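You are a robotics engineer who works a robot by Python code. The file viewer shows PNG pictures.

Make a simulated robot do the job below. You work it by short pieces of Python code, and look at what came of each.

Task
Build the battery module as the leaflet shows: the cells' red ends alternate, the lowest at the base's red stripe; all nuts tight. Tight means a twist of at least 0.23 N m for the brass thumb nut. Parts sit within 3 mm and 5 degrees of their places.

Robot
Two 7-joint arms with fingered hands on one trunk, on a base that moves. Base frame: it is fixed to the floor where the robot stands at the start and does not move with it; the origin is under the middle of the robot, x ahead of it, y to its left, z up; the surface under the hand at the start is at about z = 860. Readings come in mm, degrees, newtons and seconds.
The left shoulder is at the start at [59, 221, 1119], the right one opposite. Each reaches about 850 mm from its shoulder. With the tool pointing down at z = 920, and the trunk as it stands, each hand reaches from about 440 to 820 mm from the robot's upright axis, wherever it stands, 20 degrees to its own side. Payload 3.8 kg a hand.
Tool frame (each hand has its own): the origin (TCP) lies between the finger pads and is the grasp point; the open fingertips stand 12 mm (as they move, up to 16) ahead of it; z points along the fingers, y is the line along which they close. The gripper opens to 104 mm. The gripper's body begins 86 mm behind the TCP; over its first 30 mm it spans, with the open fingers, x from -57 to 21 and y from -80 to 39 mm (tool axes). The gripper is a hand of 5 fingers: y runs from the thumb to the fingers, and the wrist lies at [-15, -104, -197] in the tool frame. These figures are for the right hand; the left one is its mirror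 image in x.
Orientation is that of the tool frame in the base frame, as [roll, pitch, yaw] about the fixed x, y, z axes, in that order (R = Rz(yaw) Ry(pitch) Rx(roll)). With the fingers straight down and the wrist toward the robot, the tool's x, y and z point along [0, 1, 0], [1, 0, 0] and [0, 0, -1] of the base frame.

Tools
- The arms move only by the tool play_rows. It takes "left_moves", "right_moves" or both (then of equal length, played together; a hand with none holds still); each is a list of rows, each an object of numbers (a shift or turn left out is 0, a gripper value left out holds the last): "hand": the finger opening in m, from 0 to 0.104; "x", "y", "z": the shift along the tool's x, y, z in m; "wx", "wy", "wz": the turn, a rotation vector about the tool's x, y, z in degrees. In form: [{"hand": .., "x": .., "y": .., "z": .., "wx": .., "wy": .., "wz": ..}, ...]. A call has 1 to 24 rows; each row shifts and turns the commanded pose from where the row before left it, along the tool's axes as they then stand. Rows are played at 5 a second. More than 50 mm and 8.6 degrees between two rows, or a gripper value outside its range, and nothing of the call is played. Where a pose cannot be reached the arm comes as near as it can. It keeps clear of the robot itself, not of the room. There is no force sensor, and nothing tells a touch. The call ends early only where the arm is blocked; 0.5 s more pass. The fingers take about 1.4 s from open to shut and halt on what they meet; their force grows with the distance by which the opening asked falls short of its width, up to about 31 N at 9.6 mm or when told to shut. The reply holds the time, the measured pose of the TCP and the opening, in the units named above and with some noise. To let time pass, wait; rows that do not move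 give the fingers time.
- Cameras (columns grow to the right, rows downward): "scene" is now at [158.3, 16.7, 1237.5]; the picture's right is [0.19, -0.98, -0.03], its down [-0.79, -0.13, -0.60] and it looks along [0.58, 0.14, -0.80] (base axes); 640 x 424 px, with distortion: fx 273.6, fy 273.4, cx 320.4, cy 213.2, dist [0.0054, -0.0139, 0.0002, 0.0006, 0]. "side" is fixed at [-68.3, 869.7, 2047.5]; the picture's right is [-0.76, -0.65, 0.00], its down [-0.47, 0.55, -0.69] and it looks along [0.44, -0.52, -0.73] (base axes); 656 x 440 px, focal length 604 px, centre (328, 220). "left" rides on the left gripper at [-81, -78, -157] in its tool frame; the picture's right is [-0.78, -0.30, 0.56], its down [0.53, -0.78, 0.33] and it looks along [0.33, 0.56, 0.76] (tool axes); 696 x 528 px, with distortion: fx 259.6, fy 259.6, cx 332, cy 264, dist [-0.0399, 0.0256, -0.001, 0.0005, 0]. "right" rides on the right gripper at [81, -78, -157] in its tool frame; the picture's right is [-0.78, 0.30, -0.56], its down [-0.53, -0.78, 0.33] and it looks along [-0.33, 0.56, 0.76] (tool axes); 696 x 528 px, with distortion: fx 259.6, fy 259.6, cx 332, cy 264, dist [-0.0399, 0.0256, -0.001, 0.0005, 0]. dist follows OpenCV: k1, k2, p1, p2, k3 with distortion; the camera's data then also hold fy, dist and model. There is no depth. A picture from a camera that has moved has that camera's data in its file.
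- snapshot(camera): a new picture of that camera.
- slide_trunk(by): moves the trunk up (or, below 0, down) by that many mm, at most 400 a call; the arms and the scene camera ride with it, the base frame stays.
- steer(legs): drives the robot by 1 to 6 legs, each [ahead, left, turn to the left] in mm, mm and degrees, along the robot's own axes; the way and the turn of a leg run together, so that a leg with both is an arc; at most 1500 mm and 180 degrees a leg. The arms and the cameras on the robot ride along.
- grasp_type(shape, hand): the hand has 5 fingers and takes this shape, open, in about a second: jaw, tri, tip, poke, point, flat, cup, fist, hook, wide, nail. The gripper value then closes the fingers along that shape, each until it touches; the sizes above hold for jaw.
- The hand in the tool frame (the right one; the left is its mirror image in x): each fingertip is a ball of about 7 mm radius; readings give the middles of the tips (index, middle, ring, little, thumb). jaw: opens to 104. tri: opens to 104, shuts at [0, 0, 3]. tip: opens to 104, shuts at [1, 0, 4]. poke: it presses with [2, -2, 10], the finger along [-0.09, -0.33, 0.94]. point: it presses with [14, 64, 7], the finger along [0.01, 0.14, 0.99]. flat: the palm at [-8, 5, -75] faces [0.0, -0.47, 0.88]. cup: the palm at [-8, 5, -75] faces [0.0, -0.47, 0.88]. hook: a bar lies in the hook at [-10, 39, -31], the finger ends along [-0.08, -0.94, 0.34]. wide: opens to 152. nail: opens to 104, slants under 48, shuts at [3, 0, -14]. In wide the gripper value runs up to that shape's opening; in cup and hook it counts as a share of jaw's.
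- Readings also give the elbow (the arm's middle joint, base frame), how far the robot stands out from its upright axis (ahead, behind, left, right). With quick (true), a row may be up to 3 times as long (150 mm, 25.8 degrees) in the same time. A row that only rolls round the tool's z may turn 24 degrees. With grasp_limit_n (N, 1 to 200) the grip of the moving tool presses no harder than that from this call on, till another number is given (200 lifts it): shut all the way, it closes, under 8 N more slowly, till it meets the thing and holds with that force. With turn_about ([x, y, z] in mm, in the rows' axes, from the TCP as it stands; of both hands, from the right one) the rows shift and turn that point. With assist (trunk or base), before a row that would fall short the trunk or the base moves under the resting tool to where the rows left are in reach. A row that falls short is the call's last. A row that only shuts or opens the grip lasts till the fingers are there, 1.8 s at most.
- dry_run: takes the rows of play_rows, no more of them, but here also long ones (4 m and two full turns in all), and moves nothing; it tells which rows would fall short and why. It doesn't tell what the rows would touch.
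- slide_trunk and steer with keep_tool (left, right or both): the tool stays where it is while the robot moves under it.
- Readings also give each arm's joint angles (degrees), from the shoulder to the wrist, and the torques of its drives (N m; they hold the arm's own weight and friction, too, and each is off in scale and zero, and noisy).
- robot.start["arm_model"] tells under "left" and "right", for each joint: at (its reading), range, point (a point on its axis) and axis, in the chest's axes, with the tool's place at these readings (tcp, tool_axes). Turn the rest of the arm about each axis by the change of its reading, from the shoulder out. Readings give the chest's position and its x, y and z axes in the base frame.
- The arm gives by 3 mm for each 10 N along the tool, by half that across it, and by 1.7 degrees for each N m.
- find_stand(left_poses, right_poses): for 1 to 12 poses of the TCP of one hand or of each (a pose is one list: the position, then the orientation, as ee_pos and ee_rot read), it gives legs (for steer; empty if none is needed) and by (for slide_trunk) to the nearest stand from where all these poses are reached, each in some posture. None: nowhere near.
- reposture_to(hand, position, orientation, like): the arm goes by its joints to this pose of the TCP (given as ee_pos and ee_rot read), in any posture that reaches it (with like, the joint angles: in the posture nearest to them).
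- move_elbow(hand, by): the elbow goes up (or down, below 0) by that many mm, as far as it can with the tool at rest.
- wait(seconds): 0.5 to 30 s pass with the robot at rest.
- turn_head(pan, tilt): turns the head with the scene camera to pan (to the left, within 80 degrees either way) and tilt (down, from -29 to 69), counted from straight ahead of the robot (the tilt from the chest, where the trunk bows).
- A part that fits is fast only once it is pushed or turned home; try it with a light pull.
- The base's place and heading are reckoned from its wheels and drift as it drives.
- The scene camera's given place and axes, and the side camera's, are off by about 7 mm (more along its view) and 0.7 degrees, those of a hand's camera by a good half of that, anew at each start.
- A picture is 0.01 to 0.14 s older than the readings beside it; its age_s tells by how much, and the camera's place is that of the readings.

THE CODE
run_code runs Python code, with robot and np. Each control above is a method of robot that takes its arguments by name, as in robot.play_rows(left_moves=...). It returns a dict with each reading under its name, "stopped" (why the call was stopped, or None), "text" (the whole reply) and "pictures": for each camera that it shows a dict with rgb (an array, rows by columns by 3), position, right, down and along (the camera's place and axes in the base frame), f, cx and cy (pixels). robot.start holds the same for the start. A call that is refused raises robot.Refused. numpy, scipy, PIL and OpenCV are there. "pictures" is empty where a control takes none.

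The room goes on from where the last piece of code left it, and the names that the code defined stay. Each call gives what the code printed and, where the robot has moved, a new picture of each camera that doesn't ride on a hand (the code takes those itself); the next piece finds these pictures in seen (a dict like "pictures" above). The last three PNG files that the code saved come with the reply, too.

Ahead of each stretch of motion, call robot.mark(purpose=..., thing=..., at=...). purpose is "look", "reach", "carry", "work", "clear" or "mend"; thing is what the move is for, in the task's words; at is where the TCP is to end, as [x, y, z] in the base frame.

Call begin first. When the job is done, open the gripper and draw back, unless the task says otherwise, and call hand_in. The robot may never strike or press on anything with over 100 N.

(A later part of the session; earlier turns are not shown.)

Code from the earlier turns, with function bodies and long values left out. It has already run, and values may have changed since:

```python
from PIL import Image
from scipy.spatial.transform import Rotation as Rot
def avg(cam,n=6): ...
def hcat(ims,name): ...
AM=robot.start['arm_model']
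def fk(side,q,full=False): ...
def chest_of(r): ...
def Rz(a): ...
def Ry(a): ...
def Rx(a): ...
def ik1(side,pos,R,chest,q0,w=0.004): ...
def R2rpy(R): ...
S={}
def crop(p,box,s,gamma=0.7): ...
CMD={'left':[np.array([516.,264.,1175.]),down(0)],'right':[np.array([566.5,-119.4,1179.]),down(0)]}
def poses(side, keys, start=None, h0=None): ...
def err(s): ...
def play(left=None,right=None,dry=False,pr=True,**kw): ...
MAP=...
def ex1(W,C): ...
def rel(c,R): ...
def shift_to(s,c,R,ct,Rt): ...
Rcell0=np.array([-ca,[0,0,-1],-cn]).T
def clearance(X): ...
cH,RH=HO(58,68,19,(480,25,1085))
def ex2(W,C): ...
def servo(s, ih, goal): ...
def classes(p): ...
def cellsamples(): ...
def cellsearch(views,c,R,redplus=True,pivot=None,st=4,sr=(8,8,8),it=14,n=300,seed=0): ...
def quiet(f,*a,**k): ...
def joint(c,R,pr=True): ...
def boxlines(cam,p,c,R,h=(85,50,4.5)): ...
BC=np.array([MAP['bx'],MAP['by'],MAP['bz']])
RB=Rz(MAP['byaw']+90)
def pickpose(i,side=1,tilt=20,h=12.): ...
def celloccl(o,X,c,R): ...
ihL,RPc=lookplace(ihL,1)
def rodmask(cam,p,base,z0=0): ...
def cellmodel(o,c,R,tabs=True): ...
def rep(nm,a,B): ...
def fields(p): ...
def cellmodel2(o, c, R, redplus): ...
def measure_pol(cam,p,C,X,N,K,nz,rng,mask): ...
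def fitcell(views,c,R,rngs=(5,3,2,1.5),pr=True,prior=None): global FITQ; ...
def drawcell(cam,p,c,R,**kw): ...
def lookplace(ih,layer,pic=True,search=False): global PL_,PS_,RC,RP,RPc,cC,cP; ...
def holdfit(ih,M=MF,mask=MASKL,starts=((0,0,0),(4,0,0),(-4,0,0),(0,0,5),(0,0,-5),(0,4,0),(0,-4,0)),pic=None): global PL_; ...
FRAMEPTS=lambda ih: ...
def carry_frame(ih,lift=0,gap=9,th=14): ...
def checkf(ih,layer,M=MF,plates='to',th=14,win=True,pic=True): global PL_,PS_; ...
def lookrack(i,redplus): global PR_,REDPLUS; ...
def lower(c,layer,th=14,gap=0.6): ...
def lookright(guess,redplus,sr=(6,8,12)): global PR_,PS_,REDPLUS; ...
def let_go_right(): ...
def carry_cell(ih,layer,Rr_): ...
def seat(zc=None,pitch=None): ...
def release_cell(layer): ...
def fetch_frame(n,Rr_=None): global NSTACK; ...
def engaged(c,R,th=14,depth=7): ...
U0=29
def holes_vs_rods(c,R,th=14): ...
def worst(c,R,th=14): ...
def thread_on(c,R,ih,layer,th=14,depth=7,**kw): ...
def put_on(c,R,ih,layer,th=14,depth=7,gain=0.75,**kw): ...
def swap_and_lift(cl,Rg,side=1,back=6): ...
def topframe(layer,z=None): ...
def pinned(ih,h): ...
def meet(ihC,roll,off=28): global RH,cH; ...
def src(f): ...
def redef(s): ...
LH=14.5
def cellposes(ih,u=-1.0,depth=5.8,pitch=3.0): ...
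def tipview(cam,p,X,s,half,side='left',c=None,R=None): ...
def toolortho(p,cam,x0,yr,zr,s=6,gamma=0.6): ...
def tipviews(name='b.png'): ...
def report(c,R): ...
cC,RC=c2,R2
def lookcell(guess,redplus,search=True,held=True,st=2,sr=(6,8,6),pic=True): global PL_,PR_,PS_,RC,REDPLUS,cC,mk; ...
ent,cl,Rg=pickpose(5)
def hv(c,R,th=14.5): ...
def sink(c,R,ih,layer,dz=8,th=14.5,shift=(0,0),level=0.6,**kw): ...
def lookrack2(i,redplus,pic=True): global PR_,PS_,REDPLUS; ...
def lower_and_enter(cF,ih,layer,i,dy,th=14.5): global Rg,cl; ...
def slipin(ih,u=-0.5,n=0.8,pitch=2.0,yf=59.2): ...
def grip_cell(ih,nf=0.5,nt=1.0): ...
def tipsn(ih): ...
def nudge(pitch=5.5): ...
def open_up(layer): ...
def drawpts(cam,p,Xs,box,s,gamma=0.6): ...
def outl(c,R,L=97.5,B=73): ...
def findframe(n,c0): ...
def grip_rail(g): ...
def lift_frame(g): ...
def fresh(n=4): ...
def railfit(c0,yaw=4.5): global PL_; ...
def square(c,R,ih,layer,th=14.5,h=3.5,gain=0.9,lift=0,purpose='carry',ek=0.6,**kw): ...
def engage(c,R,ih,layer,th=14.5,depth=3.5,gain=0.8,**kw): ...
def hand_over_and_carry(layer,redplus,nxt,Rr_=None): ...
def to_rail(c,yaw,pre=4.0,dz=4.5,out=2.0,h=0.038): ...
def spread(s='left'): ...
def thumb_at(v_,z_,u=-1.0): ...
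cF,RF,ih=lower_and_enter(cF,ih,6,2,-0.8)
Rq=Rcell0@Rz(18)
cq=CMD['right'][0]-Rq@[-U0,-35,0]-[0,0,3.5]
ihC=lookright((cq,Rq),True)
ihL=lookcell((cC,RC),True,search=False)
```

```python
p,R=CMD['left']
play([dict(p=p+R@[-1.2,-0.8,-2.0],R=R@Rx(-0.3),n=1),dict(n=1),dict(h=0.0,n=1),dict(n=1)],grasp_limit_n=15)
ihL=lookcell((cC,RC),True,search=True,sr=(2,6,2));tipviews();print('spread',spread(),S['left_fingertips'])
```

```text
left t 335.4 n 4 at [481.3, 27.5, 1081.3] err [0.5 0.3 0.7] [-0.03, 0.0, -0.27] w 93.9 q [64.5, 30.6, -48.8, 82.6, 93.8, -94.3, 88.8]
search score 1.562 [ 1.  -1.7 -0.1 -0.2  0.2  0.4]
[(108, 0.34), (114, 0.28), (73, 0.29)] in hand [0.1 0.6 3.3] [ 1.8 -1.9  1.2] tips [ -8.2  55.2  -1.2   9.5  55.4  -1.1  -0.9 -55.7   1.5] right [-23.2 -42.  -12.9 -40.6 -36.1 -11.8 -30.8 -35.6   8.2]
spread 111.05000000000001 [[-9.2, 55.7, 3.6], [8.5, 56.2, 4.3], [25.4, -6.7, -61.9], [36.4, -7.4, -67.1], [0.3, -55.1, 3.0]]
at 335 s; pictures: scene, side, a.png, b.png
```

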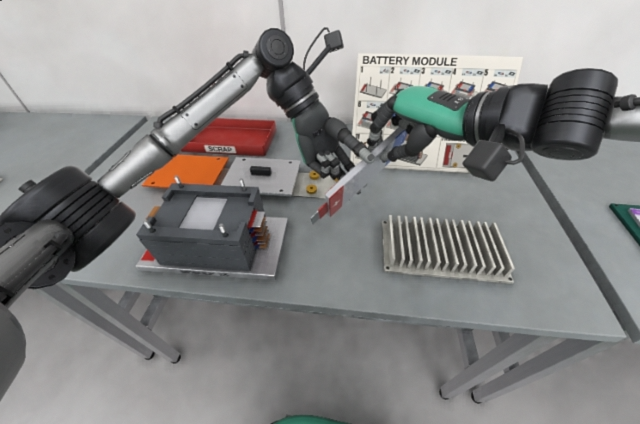

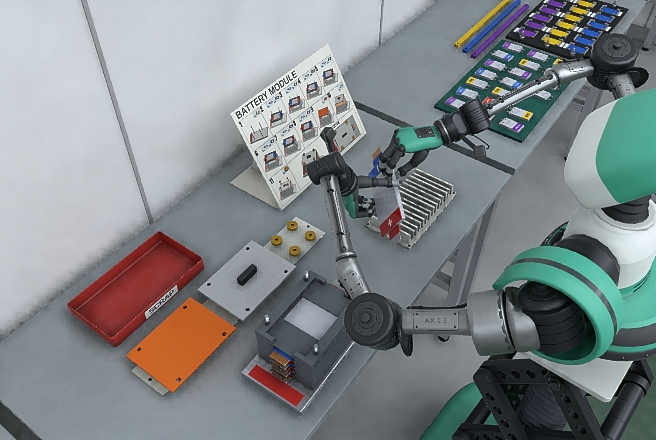

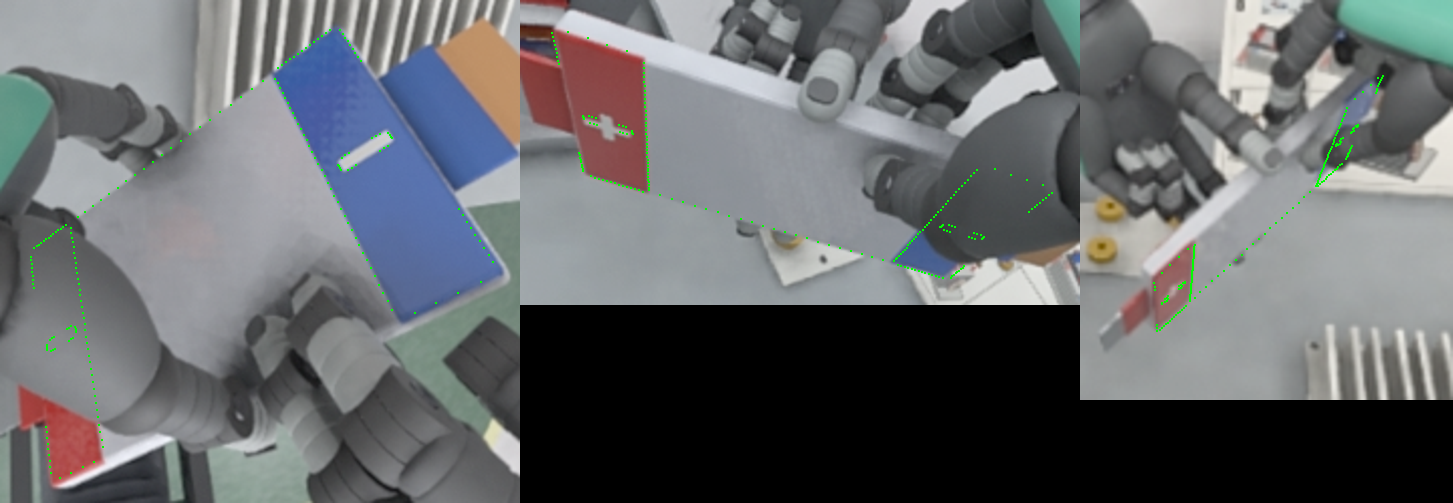

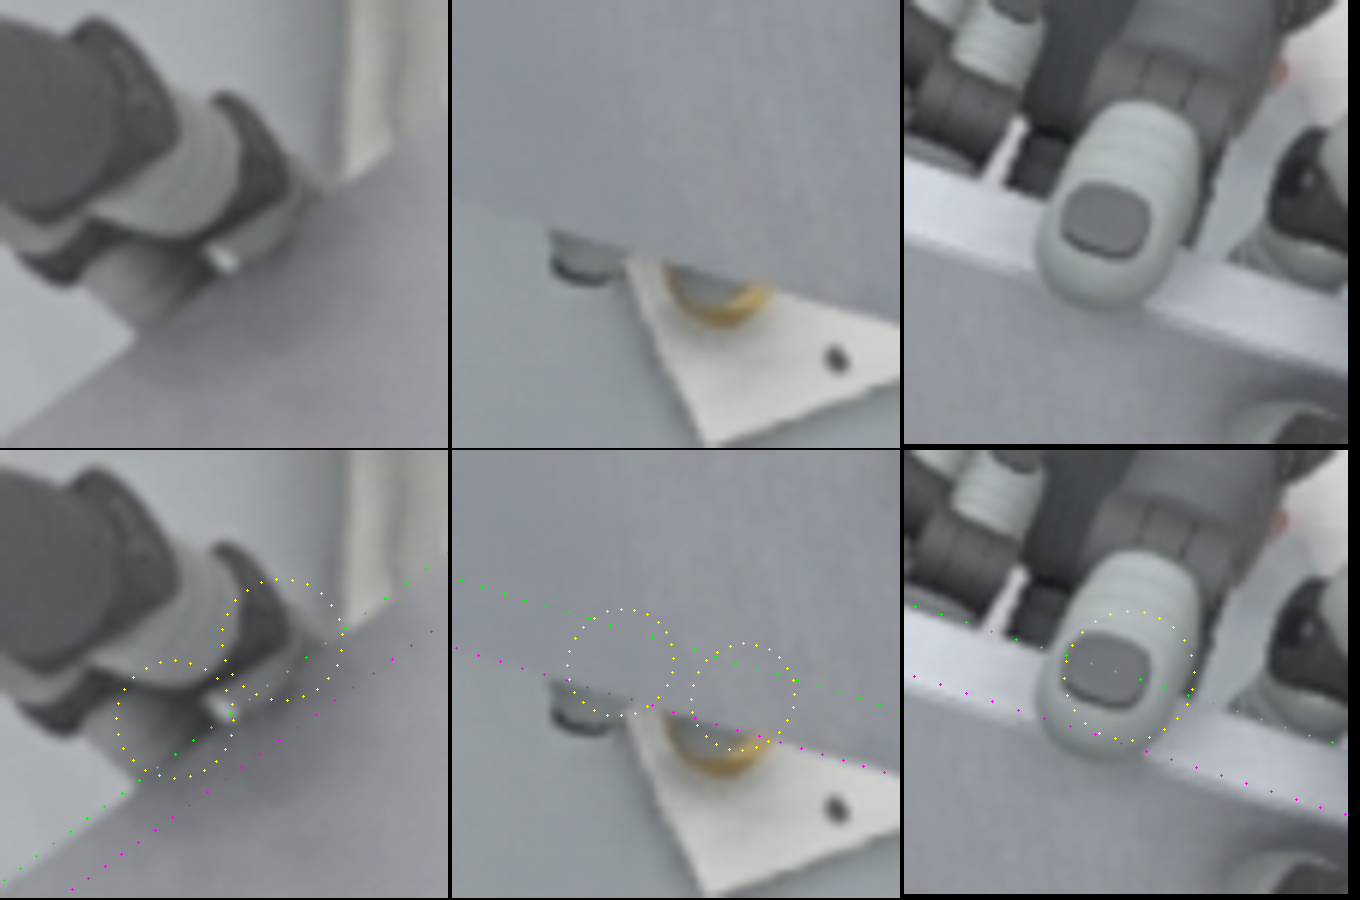

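```python
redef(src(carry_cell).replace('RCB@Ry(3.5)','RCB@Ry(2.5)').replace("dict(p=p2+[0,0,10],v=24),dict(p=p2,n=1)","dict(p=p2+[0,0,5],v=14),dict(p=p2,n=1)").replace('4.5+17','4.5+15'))
ihL=hand_over_and_carry(7,True,None,None)
```

```text
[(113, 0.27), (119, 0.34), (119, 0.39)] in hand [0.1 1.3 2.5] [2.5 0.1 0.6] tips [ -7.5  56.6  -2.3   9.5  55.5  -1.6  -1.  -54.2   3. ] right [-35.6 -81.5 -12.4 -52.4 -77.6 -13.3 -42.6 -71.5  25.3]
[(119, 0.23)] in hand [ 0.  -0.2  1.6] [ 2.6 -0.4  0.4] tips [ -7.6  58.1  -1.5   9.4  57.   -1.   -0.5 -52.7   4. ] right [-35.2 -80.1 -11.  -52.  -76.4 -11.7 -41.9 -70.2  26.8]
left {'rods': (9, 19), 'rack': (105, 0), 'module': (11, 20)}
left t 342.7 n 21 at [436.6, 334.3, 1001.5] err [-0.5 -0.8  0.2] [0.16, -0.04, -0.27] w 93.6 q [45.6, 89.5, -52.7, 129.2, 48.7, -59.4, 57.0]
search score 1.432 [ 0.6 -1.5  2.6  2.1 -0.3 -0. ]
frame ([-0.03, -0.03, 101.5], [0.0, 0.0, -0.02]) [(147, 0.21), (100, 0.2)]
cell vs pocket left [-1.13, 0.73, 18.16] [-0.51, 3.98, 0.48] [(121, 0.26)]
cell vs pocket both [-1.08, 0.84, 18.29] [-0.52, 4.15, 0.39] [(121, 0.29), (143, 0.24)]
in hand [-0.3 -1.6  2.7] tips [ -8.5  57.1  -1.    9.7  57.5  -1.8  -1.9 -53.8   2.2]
at 343 s; pictures: scene, side, a.png
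```

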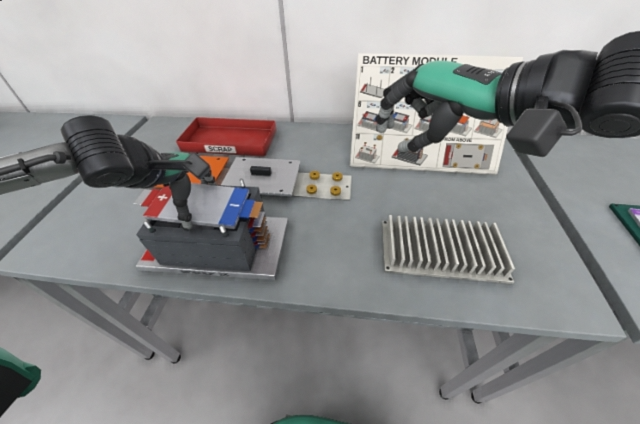

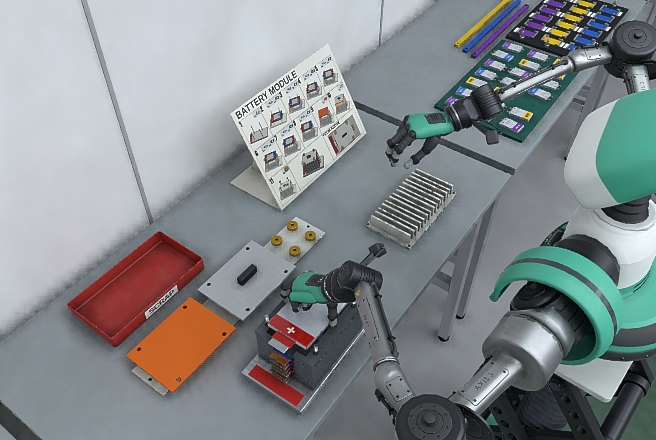

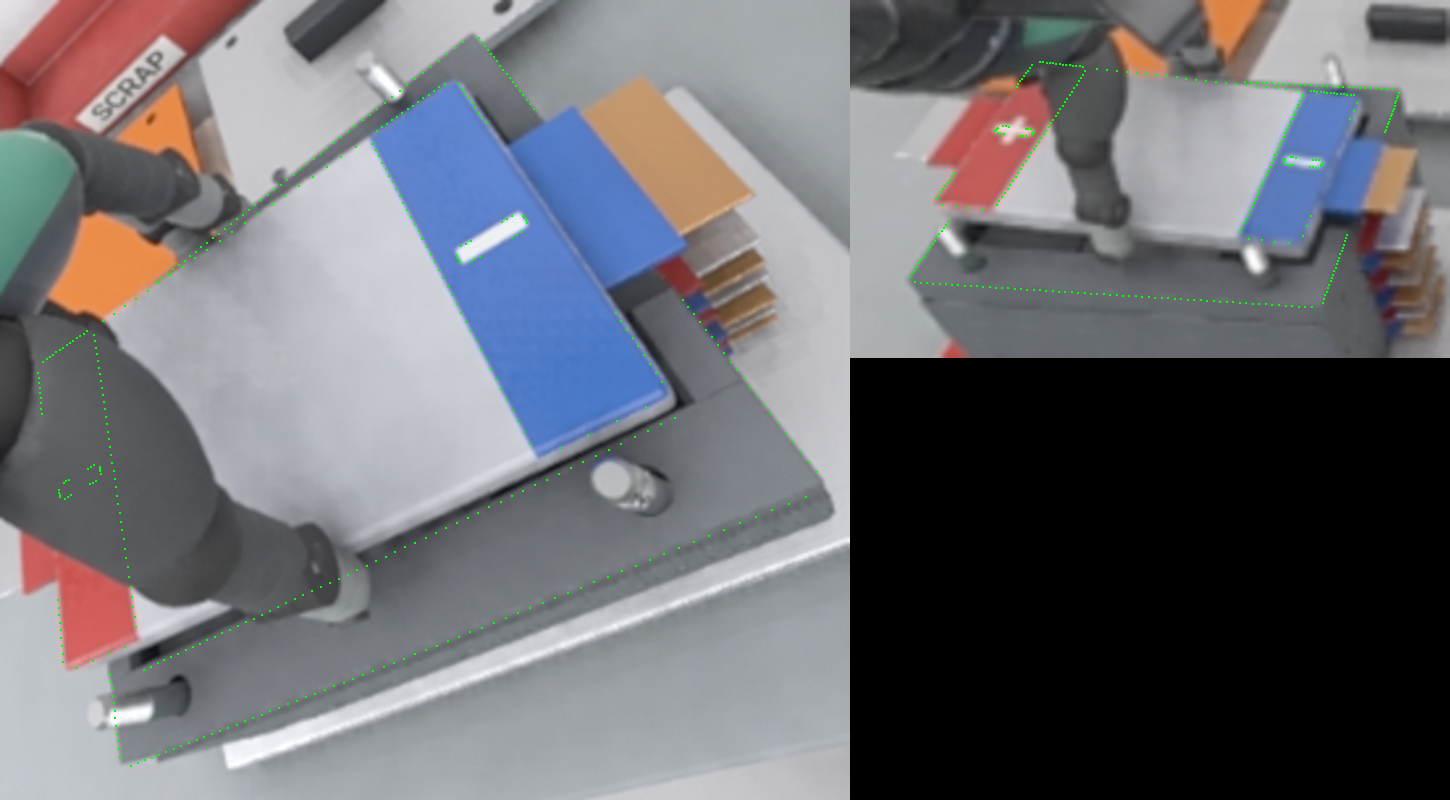

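```python
p,R=shift_to('left',cC,RC,cP+RP@[-0.8,0,10.0],RPc@Ry(7.0)@Rx(1.2));p0=CMD['left'][0]
robot.mark(purpose='carry',thing='cell',at=p.round().tolist())
play([dict(p=[p[0],p[1],p0[2]-0.25*(p0[2]-p[2])],R=CMD['left'][1]@Rot.from_rotvec(Rot.from_matrix(CMD['left'][1].T@R).as_rotvec()*[1,0.4,1]).as_matrix(),n=2),dict(p=p,R=R,n=2)])
ihL=lookplace(ihL,7)
```

```text
left t 343.8 n 4 at [438.3, 337.1, 994.3] err [0.3 1.8 1.3] [0.3, -0.08, -0.19] w 93.6 q [45.7, 86.4, -52.7, 128.1, 47.1, -64.2, 55.7]
frame ([0.55, -0.15, 101.5], [0.0, 0.0, -0.0]) [(175, 0.24), (133, 0.13)]
cell vs pocket left [1.02, 0.24, 10.26] [0.96, 7.09, -0.05] [(121, 0.28)]
cell vs pocket both [1.06, 0.28, 10.35] [0.86, 7.22, -0.06] [(121, 0.29), (147, 0.22)]
in hand [-0.3 -1.5  2.8] tips [ -8.5  57.   -0.8   9.5  57.5   0.1  -1.8 -53.9   1.8]
at 344 s; pictures: scene, side, a.png
```

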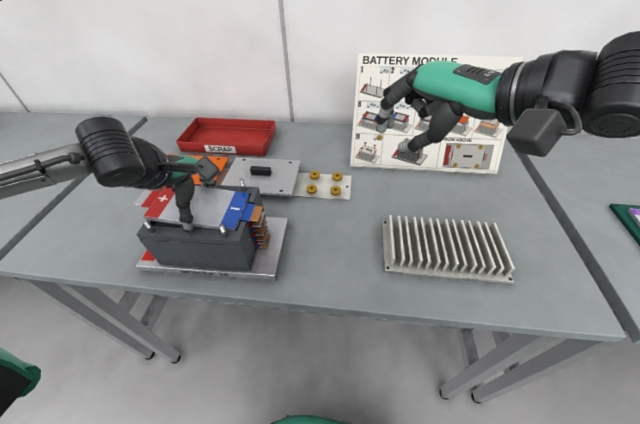

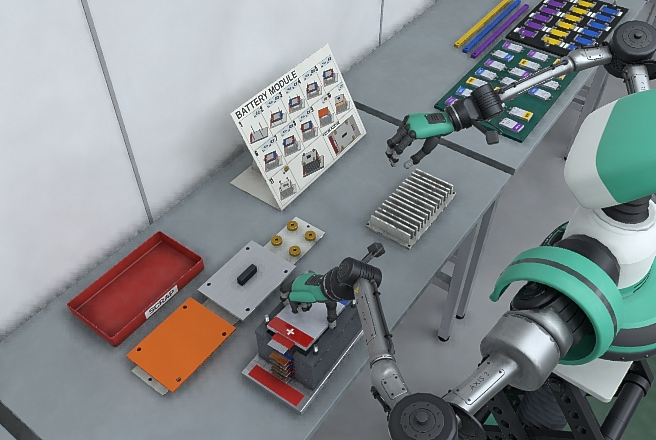

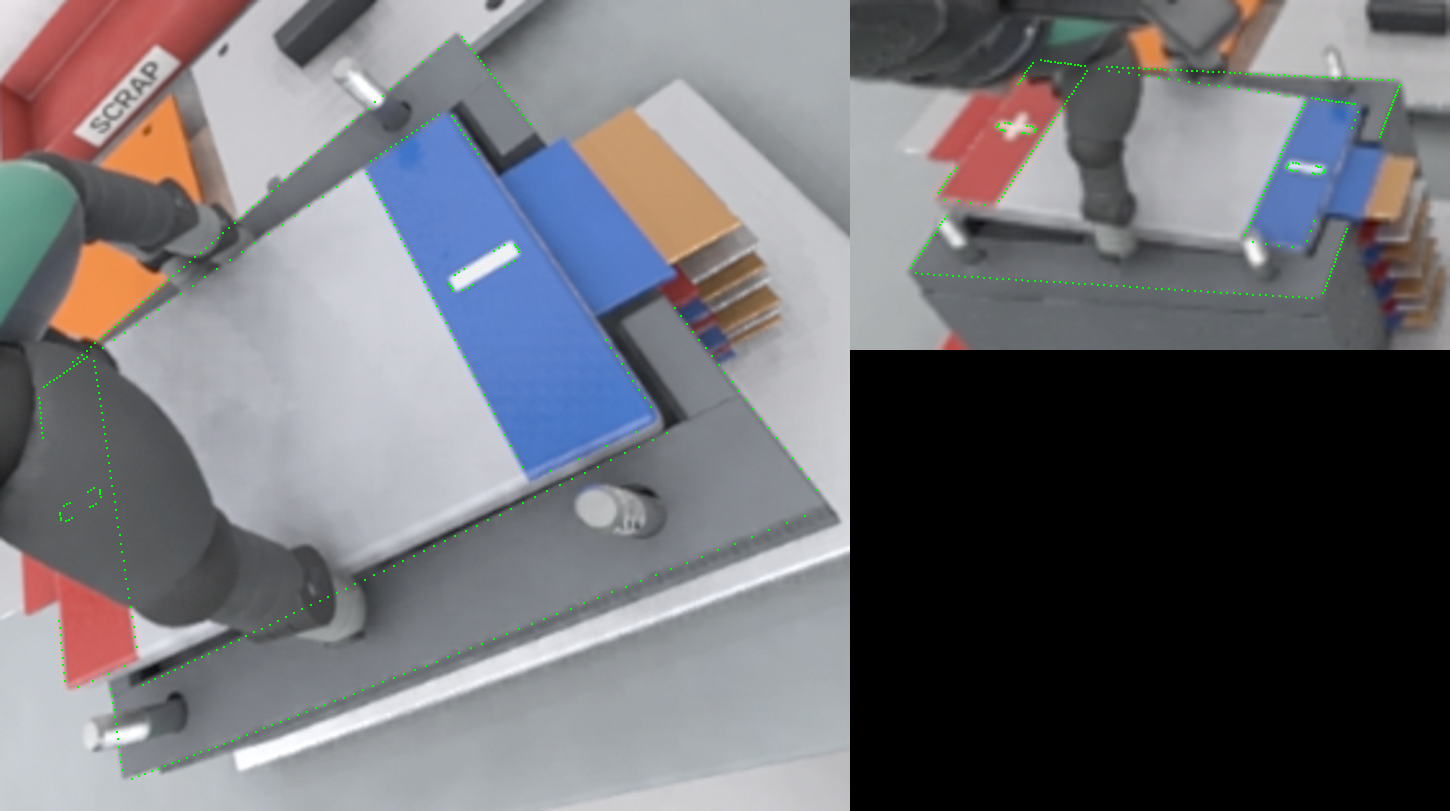

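```python
p,R=CMD['left'];p=p+RP@[-1.7,-0.2,-0.3]
play([dict(p=p,n=2)])
ihL=lookplace(ihL,7,pic=False);d=RP.T@(cC-cP)
assert -2.2<d[0]<0.2 and abs(d[1])<1.1
robot.mark(purpose='clear',thing='cell',at=(p+[0,0,15]).round().tolist())
play([dict(p=p+[0,0,0.3],h=0.104,n=1),dict(p=p+[0,0,0.8],n=2),dict(p=p+[0,0,15],n=2)])
_=lookplace([cP+[0,0,-5],RPc],7)
```

```text
left t 344.8 n 2 at [437.8, 334.1, 992.9] err [-0.6  0.5  0.2] [0.2, -0.1, -0.19] w 93.6 q [45.6, 85.9, -52.7, 128.2, 46.8, -64.7, 56.0]
frame ([0.55, -0.25, 101.5], [0.0, 0.0, -0.18]) [(168, 0.3), (124, 0.2)]
cell vs pocket left [-1.72, 0.49, 9.3] [0.89, 6.91, -0.12] [(121, 0.24)]
cell vs pocket both [-1.73, 0.7, 9.74] [0.92, 7.09, -0.21] [(121, 0.27), (149, 0.3)]
in hand [-0.3 -1.7  2.4] tips [ -8.4  57.2  -0.5   9.6  57.7   0.4  -1.8 -53.7   2.3]
left t 351.0 n 5 at [437.7, 333.2, 1009.1] err [-0.7 -0.4  1.4] [0.3, -0.08, -0.19] w 95.0 q [46.9, 86.3, -51.3, 128.6, 49.1, -66.1, 54.8]
frame ([0.47, -0.2, 101.5], [0.0, 0.0, -0.16]) [(242, 0.25), (172, 0.16)]
cell vs pocket left [-0.76, 0.18, -5.14] [-0.61, 0.03, -0.02] [(123, 0.19)]
cell vs pocket both [-0.76, 0.42, -4.9] [-0.39, -0.02, -0.08] [(124, 0.26), (137, 0.26)]
in hand [-2.3 -2.  32.5] tips [ -9.6  59.9 -30.6   7.9  60.7 -29.4  -1.9 -57.7 -30.2]
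at 352 s; pictures: scene, side, a.png
```

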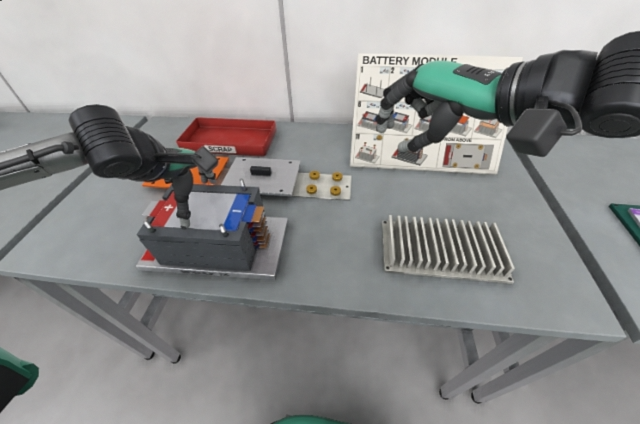

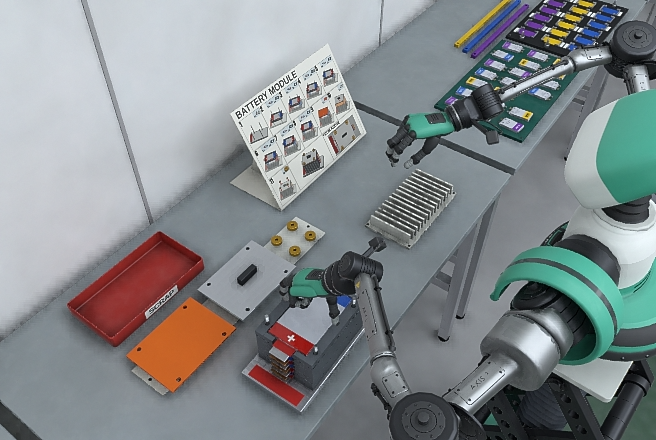

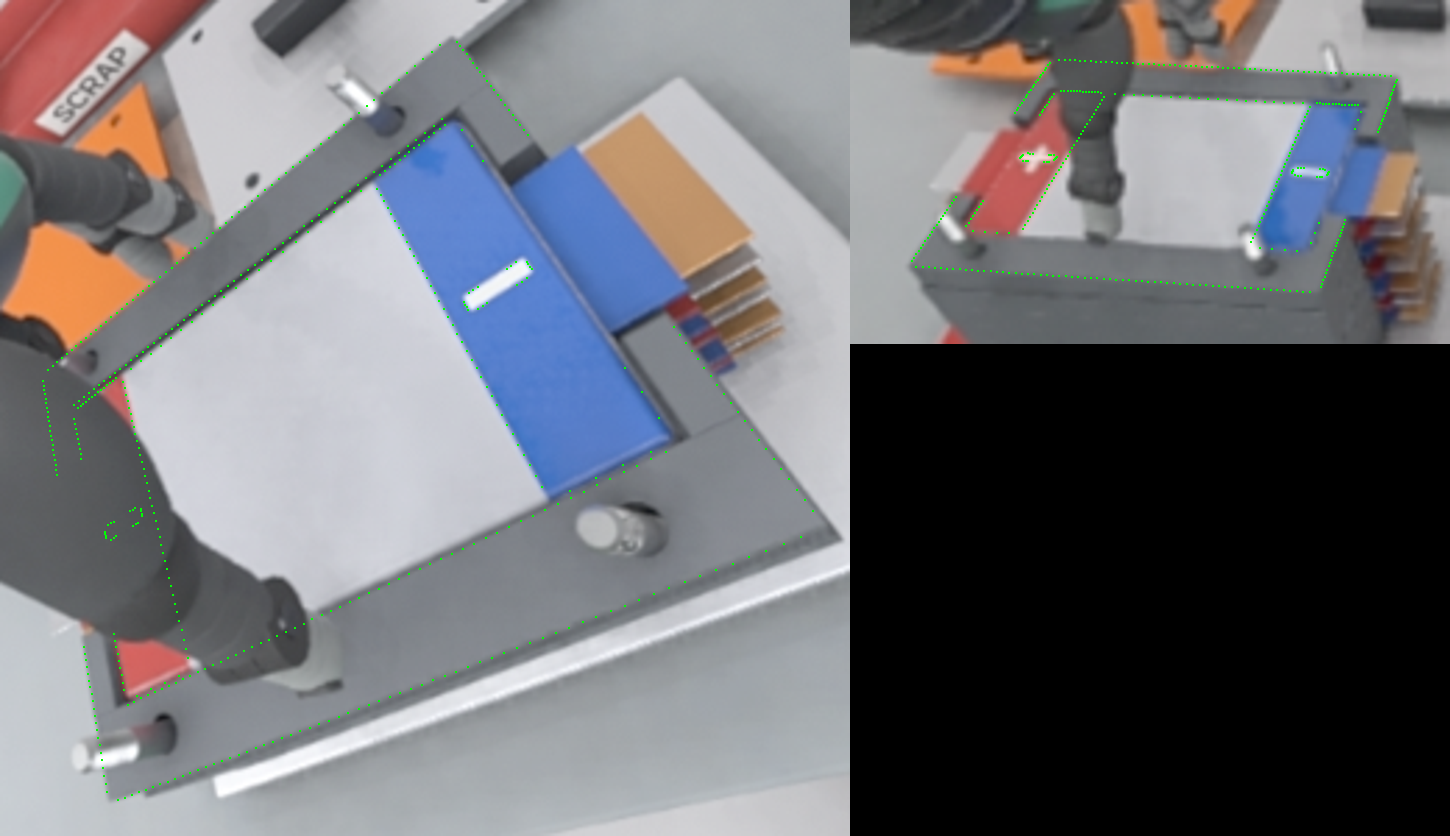

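```python
PS_=avg('scene',8);PD_=avg('side',10);PL_=avg('left',6);PR_=avg('right',6)
crop(PD_,(110,215,345,410),5.5,0.9).save('a.png')
hcat([Image.fromarray(PL_['rgb']),Image.fromarray(PR_['rgb'])],'b.png')
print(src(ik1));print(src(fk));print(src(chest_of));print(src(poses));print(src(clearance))
am=robot.start['arm_model']['left'];print(am if not isinstance(am,dict) else {k:am[k] for k in am})
print({k:S[k] for k in S if 'chest' in k or 'elbow' in k})
```

```text
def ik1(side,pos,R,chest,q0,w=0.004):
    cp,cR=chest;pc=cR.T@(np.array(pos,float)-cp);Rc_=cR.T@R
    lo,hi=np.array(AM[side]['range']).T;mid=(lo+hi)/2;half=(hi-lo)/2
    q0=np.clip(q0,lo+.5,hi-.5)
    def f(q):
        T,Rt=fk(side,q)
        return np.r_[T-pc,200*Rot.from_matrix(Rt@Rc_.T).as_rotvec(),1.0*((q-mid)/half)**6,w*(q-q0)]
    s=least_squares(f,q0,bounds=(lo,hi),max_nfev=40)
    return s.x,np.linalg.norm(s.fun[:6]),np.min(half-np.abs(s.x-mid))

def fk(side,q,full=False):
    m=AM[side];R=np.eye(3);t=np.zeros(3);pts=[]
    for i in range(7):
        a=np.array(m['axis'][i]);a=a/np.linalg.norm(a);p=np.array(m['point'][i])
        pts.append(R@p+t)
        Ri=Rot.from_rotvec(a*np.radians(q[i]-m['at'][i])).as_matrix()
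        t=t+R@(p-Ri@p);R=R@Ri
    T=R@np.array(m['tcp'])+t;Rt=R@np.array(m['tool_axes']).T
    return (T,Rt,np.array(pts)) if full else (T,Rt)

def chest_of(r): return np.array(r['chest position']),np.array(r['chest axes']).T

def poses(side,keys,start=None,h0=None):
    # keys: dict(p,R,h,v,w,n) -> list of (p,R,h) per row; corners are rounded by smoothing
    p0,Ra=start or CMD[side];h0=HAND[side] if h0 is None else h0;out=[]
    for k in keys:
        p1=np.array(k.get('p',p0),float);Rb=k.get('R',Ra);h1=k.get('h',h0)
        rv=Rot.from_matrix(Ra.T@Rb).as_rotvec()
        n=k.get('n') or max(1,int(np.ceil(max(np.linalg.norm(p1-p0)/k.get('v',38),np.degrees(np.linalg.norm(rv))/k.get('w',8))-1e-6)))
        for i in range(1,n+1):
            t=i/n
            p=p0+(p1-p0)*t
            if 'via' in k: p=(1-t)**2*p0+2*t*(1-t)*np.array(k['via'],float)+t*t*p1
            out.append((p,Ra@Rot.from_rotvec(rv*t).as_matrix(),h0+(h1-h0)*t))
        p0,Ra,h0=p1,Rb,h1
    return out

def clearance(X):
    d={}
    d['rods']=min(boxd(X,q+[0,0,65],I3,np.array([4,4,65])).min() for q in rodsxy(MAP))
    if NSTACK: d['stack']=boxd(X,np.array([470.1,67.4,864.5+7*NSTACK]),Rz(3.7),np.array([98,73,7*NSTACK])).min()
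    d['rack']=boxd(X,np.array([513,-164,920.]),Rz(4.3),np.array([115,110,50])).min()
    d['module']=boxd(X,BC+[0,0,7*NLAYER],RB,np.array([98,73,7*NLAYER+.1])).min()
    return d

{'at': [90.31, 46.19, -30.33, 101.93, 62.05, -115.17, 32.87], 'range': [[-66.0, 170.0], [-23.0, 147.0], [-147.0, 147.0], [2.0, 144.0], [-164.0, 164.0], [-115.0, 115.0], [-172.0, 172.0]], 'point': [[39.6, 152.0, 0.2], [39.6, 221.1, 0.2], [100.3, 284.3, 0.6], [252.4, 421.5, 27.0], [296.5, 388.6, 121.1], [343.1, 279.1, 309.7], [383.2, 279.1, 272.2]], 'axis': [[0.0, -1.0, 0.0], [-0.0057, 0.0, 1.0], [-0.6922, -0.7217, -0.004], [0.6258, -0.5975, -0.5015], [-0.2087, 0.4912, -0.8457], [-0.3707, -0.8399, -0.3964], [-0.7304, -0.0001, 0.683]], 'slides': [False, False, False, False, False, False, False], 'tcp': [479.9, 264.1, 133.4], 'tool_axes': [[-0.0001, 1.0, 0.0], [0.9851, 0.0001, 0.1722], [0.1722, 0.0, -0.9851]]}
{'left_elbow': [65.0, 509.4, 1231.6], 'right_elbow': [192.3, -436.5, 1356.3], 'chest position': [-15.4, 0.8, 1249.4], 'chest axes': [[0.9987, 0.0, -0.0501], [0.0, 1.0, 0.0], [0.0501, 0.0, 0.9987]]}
at 359 s; pictures: a.png, b.png
```

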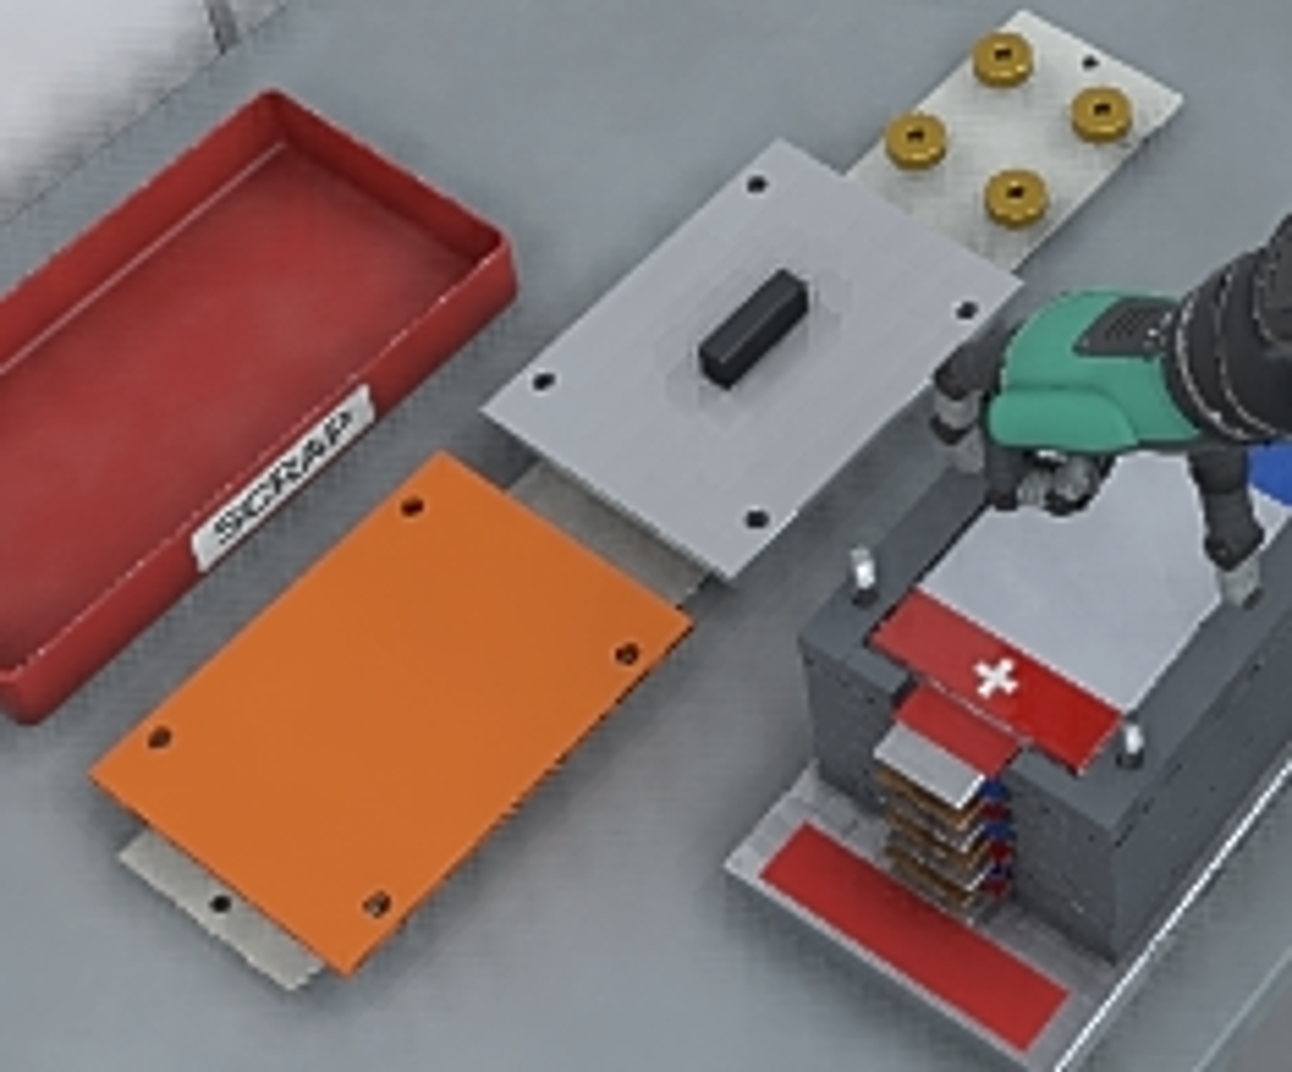

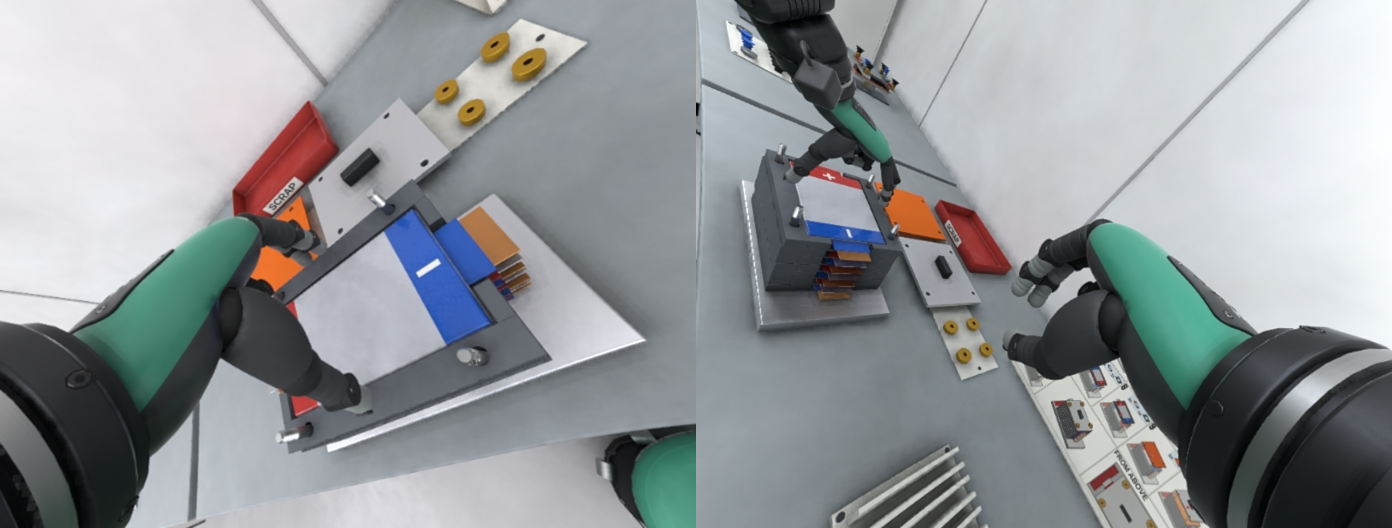

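```python
CH=(np.array(S['chest position']),np.array(S['chest axes']).T)
def sideR(psi,pitch,roll=0):
    z=np.array([np.cos(np.radians(psi)),np.sin(np.radians(psi)),0]);y=np.array([0,0,-1.]);R=np.c_[np.cross(y,z),y,z]
    return R@Rx(-pitch)@Rz(roll)
print(sideR(0,35))
rng=np.random.default_rng(0)
def iks(side,p,R,chest=None,n=14,q0=None):
    lo,hi=np.array(AM[side]['range']).T;out=[]
    for q in ([q0] if q0 is not None else [])+[lo+(hi-lo)*rng.uniform(0.15,0.85,7) for i in range(n)]:
        x,e,m=ik1(side,p,R,chest or CH,np.array(q,float),w=0.0005)
        if e<1.5: out.append((m,x))
    out.sort(key=lambda a:-a[0]);return out
cO=np.array([MAP['ox'],MAP['oy'],MAP['oz']]);RO=Rz(MAP['oyaw']+90)
pA=cO+RO@[0,63,0];qA=np.r_[BC[:2],1012]+RB@[0,63,0]
for psi in(-60,-45,-30,-15,0,15,30):
    a=iks('left',pA,sideR(psi+4,35),n=8);b=iks('left',qA,sideR(psi+6,-6),n=8)
    print(psi,'pick',[(round(m),x.round().astype(int).tolist()) for m,x in a[:1]],len(a),'place',[(round(m),x.round().astype(int).tolist()) for m,x in b[:1]],len(b))
```

```text
[[ 0.  -0.6  0.8]
 [-1.   0.   0. ]
 [ 0.  -0.8 -0.6]]
-60 pick [] 0 place [(27, [-28, 35, 38, 117, -81, 77, -65])] 7
-45 pick [(21, [60, 41, -22, 23, 58, -77, 106])] 7 place [(16, [-28, 19, 41, 128, -97, 74, -54])] 7
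-30 pick [(42, [67, 57, -76, 44, -81, 61, -45])] 7 place [(6, [113, -7, 136, 138, 133, 102, -161])] 8
-15 pick [(52, [65, 60, -76, 54, -89, 57, -21])] 7 place [] 0
0 pick [(58, [68, 61, -80, 60, -95, 55, 3])] 8 place [] 0
15 pick [(59, [71, 60, -85, 62, -101, 56, 25])] 8 place [] 0
30 pick [(54, [68, 56, -78, 60, -110, 61, 43])] 6 place [] 0
at 359 s; pictures: none, as the robot has not moved
```

```python
def branches(side,p,R,chest,n=10):
    a=iks(side,p,R,chest,n=n);o={}
    for m,x in a:
        k=('q6+' if x[5]>0 else 'q6-')+('q3+' if x[2]>0 else 'q3-')
        if k not in o: o[k]=(round(m),x.round().astype(int).tolist())
    return o
for d in((0,0,0),(0,0,120),(-100,0,0)):
    ch=(CH[0]+d,CH[1]);print('chest shift',d)
    for psi in(-45,-30,-15):
        print(' ',psi,'place',branches('left',qA,sideR(psi+6,-5),ch))
for psi in(-45,-38,-30,-15): print(psi,'pick',branches('left',pA,sideR(psi+4,35),CH))
r=robot.find_stand(left_poses=[list(pA)+list(R2rpy(sideR(-26,35))),list(qA)+list(R2rpy(sideR(-24,-5)))]);print(r['text'] if isinstance(r,dict) else r)
```

```text
chest shift (0, 0, 0)
  -45 place {'q6+q3+': (16, [-28, 20, 41, 128, -97, 74, -53]), 'q6-q3+': (16, [-27, 20, 41, 128, 82, -75, 127]), 'q6+q3-': (16, [63, 114, -97, 128, -11, 18, -104])}
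  -30 place {'q6-q3+': (6, [117, -4, 138, 138, -51, -97, 16]), 'q6+q3+': (6, [114, -8, 136, 138, 132, 100, -161]), 'q6-q3-': (6, [52, 115, -92, 138, -73, -8, -34]), 'q6+q3-': (6, [63, 116, -101, 138, 122, 4, 129])}
  -15 place {}
chest shift (0, 0, 120)
  -45 place {'q6+q3+': (31, [-33, 23, 28, 113, -93, 58, -71]), 'q6-q3-': (31, [-26, 101, -33, 113, -119, -29, 4]), 'q6+q3-': (15, [67, 96, -118, 113, 35, 20, -157]), 'q6-q3+': (8, [90, 0, 139, 113, -49, -103, 12])}
  -30 place {'q6+q3+': (23, [-34, 9, 28, 121, -110, 52, -60]), 'q6-q3-': (23, [41, 95, -98, 121, -82, -23, -32]), 'q6-q3+': (23, [-32, 5, 30, 121, 69, -56, 118]), 'q6+q3-': (23, [35, 95, -92, 121, 98, 24, 148])}
  -15 place {'q6+q3+': (17, [-37, 3, 23, 127, -129, 40, -42]), 'q6-q3-': (17, [15, 91, -74, 127, -51, -39, -55]), 'q6+q3-': (17, [9, 92, -68, 127, 129, 39, 125]), 'q6-q3+': (10, [-56, 61, 8, 127, -32, -21, -95])}
chest shift (-100, 0, 0)
  -45 place {'q6+q3+': (30, [-20, 48, 22, 114, -90, 53, -45]), 'q6+q3-': (30, [57, 97, -83, 114, -28, 18, -80]), 'q6-q3-': (26, [-23, 121, -21, 114, -117, -28, 27]), 'q6-q3+': (14, [112, -7, 133, 114, -59, -94, 30])}
  -30 place {'q6+q3+': (20, [-26, 47, 21, 124, -113, 43, -18]), 'q6+q3-': (20, [85, 99, -110, 124, -131, 9, 27]), 'q6-q3-': (20, [-3, 107, -32, 124, -56, -11, -35]), 'q6-q3+': (20, [-7, 11, 29, 124, 54, -74, 141])}
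  -15 place {'q6+q3+': (13, [-31, 59, 15, 131, -151, 37, 32]), 'q6+q3-': (13, [-27, 124, -15, 131, 151, 37, 141]), 'q6-q3+': (13, [-6, -6, 27, 131, 31, -72, 147])}
-45 pick {'q6-q3-': (21, [65, 45, -53, 23, 85, -72, 108]), 'q6-q3+': (21, [59, 34, 9, 23, 28, -81, 102]), 'q6+q3-': (21, [72, 47, -82, 23, -71, 68, -72]), 'q6+q3+': (21, [72, 23, 84, 23, 129, 78, -92])}
-38 pick {'q6-q3-': (34, [54, 46, -31, 36, 68, -75, 121]), 'q6+q3-': (34, [68, 53, -75, 36, -78, 65, -58]), 'q6-q3+': (34, [79, 16, 103, 36, -71, -74, 87])}
-30 pick {'q6+q3-': (42, [56, 54, -52, 44, -97, 67, -45]), 'q6-q3-': (38, [49, 49, -30, 44, 68, -73, 134]), 'q6-q3+': (34, [78, 11, 99, 44, -66, -74, 92]), 'q6+q3+': (34, [75, 11, 93, 44, 121, 76, -87])}
-15 pick {'q6+q3-': (52, [59, 59, -63, 54, -95, 60, -21]), 'q6-q3+': (30, [56, 8, 58, 54, -23, -85, 119]), 'q6+q3+': (29, [86, 6, 114, 54, 101, 63, -79]), 'q6-q3-': (22, [39, 41, -7, 54, 45, -78, 150])}
legs: [[150.0, 75.0, 0.0]]
by: 100.0
at 361 s; pictures: scene, side
```

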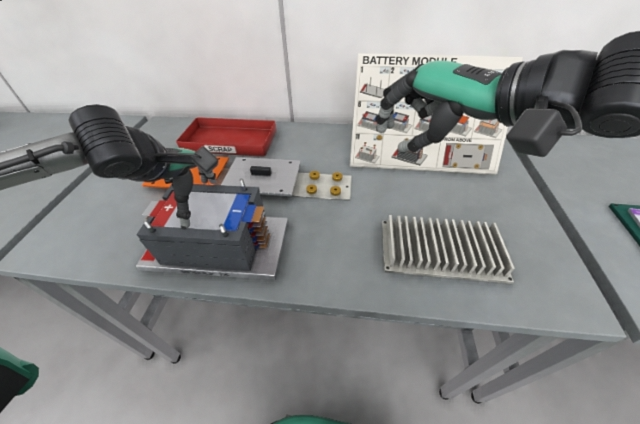

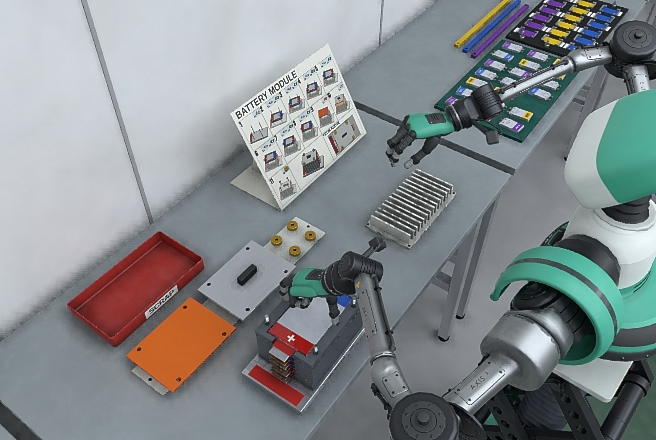

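```python
def track(side,ps,q0=None,chest=None):
    q=np.array(q0 if q0 is not None else S[side+'_joint angles'],float);out=[]
    for p,R,h in ps:
        q,e,m=ik1(side,p,R,chest or CH,q,w=0.02);out.append((q.copy(),e,m))
    return out
def sheetkeys(psi):
    Rk=sideR(psi+4.3,35);pre=pA-Rk@[0,0,45]+[0,0,10];p0=CMD['left'][0]
    K1=[dict(p=p0+[0,0,35],n=2),dict(p=pre,R=Rk,via=[500,500,1090],n=22),dict(p=pA,n=3)]
    K2=[dict(p=pA+[0,0,50],R=sideR(psi+4.3,3),n=5),dict(p=qA+[0,0,20],R=sideR(psi+6,0),via=[520,470,1120],n=14),dict(p=qA,n=2)]
    return K1,K2
for psi in(-25,-35,-42):
    K1,K2=sheetkeys(psi);print('PSI',psi,np.degrees(Rot.from_matrix(CMD['left'][1].T@K1[1]['R']).magnitude()))
    r=play(K1,dry=True);r=play(K1+K2,dry=True)
```

```text
PSI -25 158.5215909324943
27 rows; every row is in reach
left fingertips at the last pose, as now bent (base frame): [[563.0, 544.0, 838.0], [559.0, 528.0, 837.0], [542.0, 516.0, 925.0], [534.0, 507.0, 930.0], [623.0, 513.0, 936.0]]
48 rows; left hand would fall short: row 23 (row 23: joint 4 at its end (1 is at the shoulder); short by 5.0 mm and 0.0 degrees; another posture of the arm reaches the last pose; with assist the robot looks for a place from which the rows are in reach)
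left fingertips at the last pose, as now bent (base frame): [[379.0, 337.0, 954.0], [375.0, 320.0, 954.0], [313.0, 323.0, 1020.0], [304.0, 315.0, 1021.0], [375.0, 329.0, 1073.0]]
PSI -35 149.766723825038
27 rows; every row is in reach
left fingertips at the last pose, as now bent (base frame): [[567.0, 549.0, 838.0], [560.0, 533.0, 837.0], [541.0, 524.0, 926.0], [532.0, 517.0, 930.0], [621.0, 507.0, 937.0]]
48 rows; every row is in reach
left fingertips at the last pose, as now bent (base frame): [[380.0, 336.0, 954.0], [373.0, 320.0, 954.0], [312.0, 334.0, 1020.0], [302.0, 328.0, 1021.0], [375.0, 329.0, 1073.0]]
PSI -42 143.67063962716531
27 rows; every row is in reach
left fingertips at the last pose, as now bent (base frame): [[570.0, 551.0, 838.0], [561.0, 537.0, 837.0], [542.0, 530.0, 926.0], [531.0, 524.0, 930.0], [618.0, 503.0, 937.0]]
48 rows; every row is in reach
left fingertips at the last pose, as now bent (base frame): [[381.0, 335.0, 954.0], [372.0, 320.0, 954.0], [314.0, 342.0, 1020.0], [302.0, 337.0, 1021.0], [375.0, 329.0, 1073.0]]
at 363 s; pictures: scene, side
```

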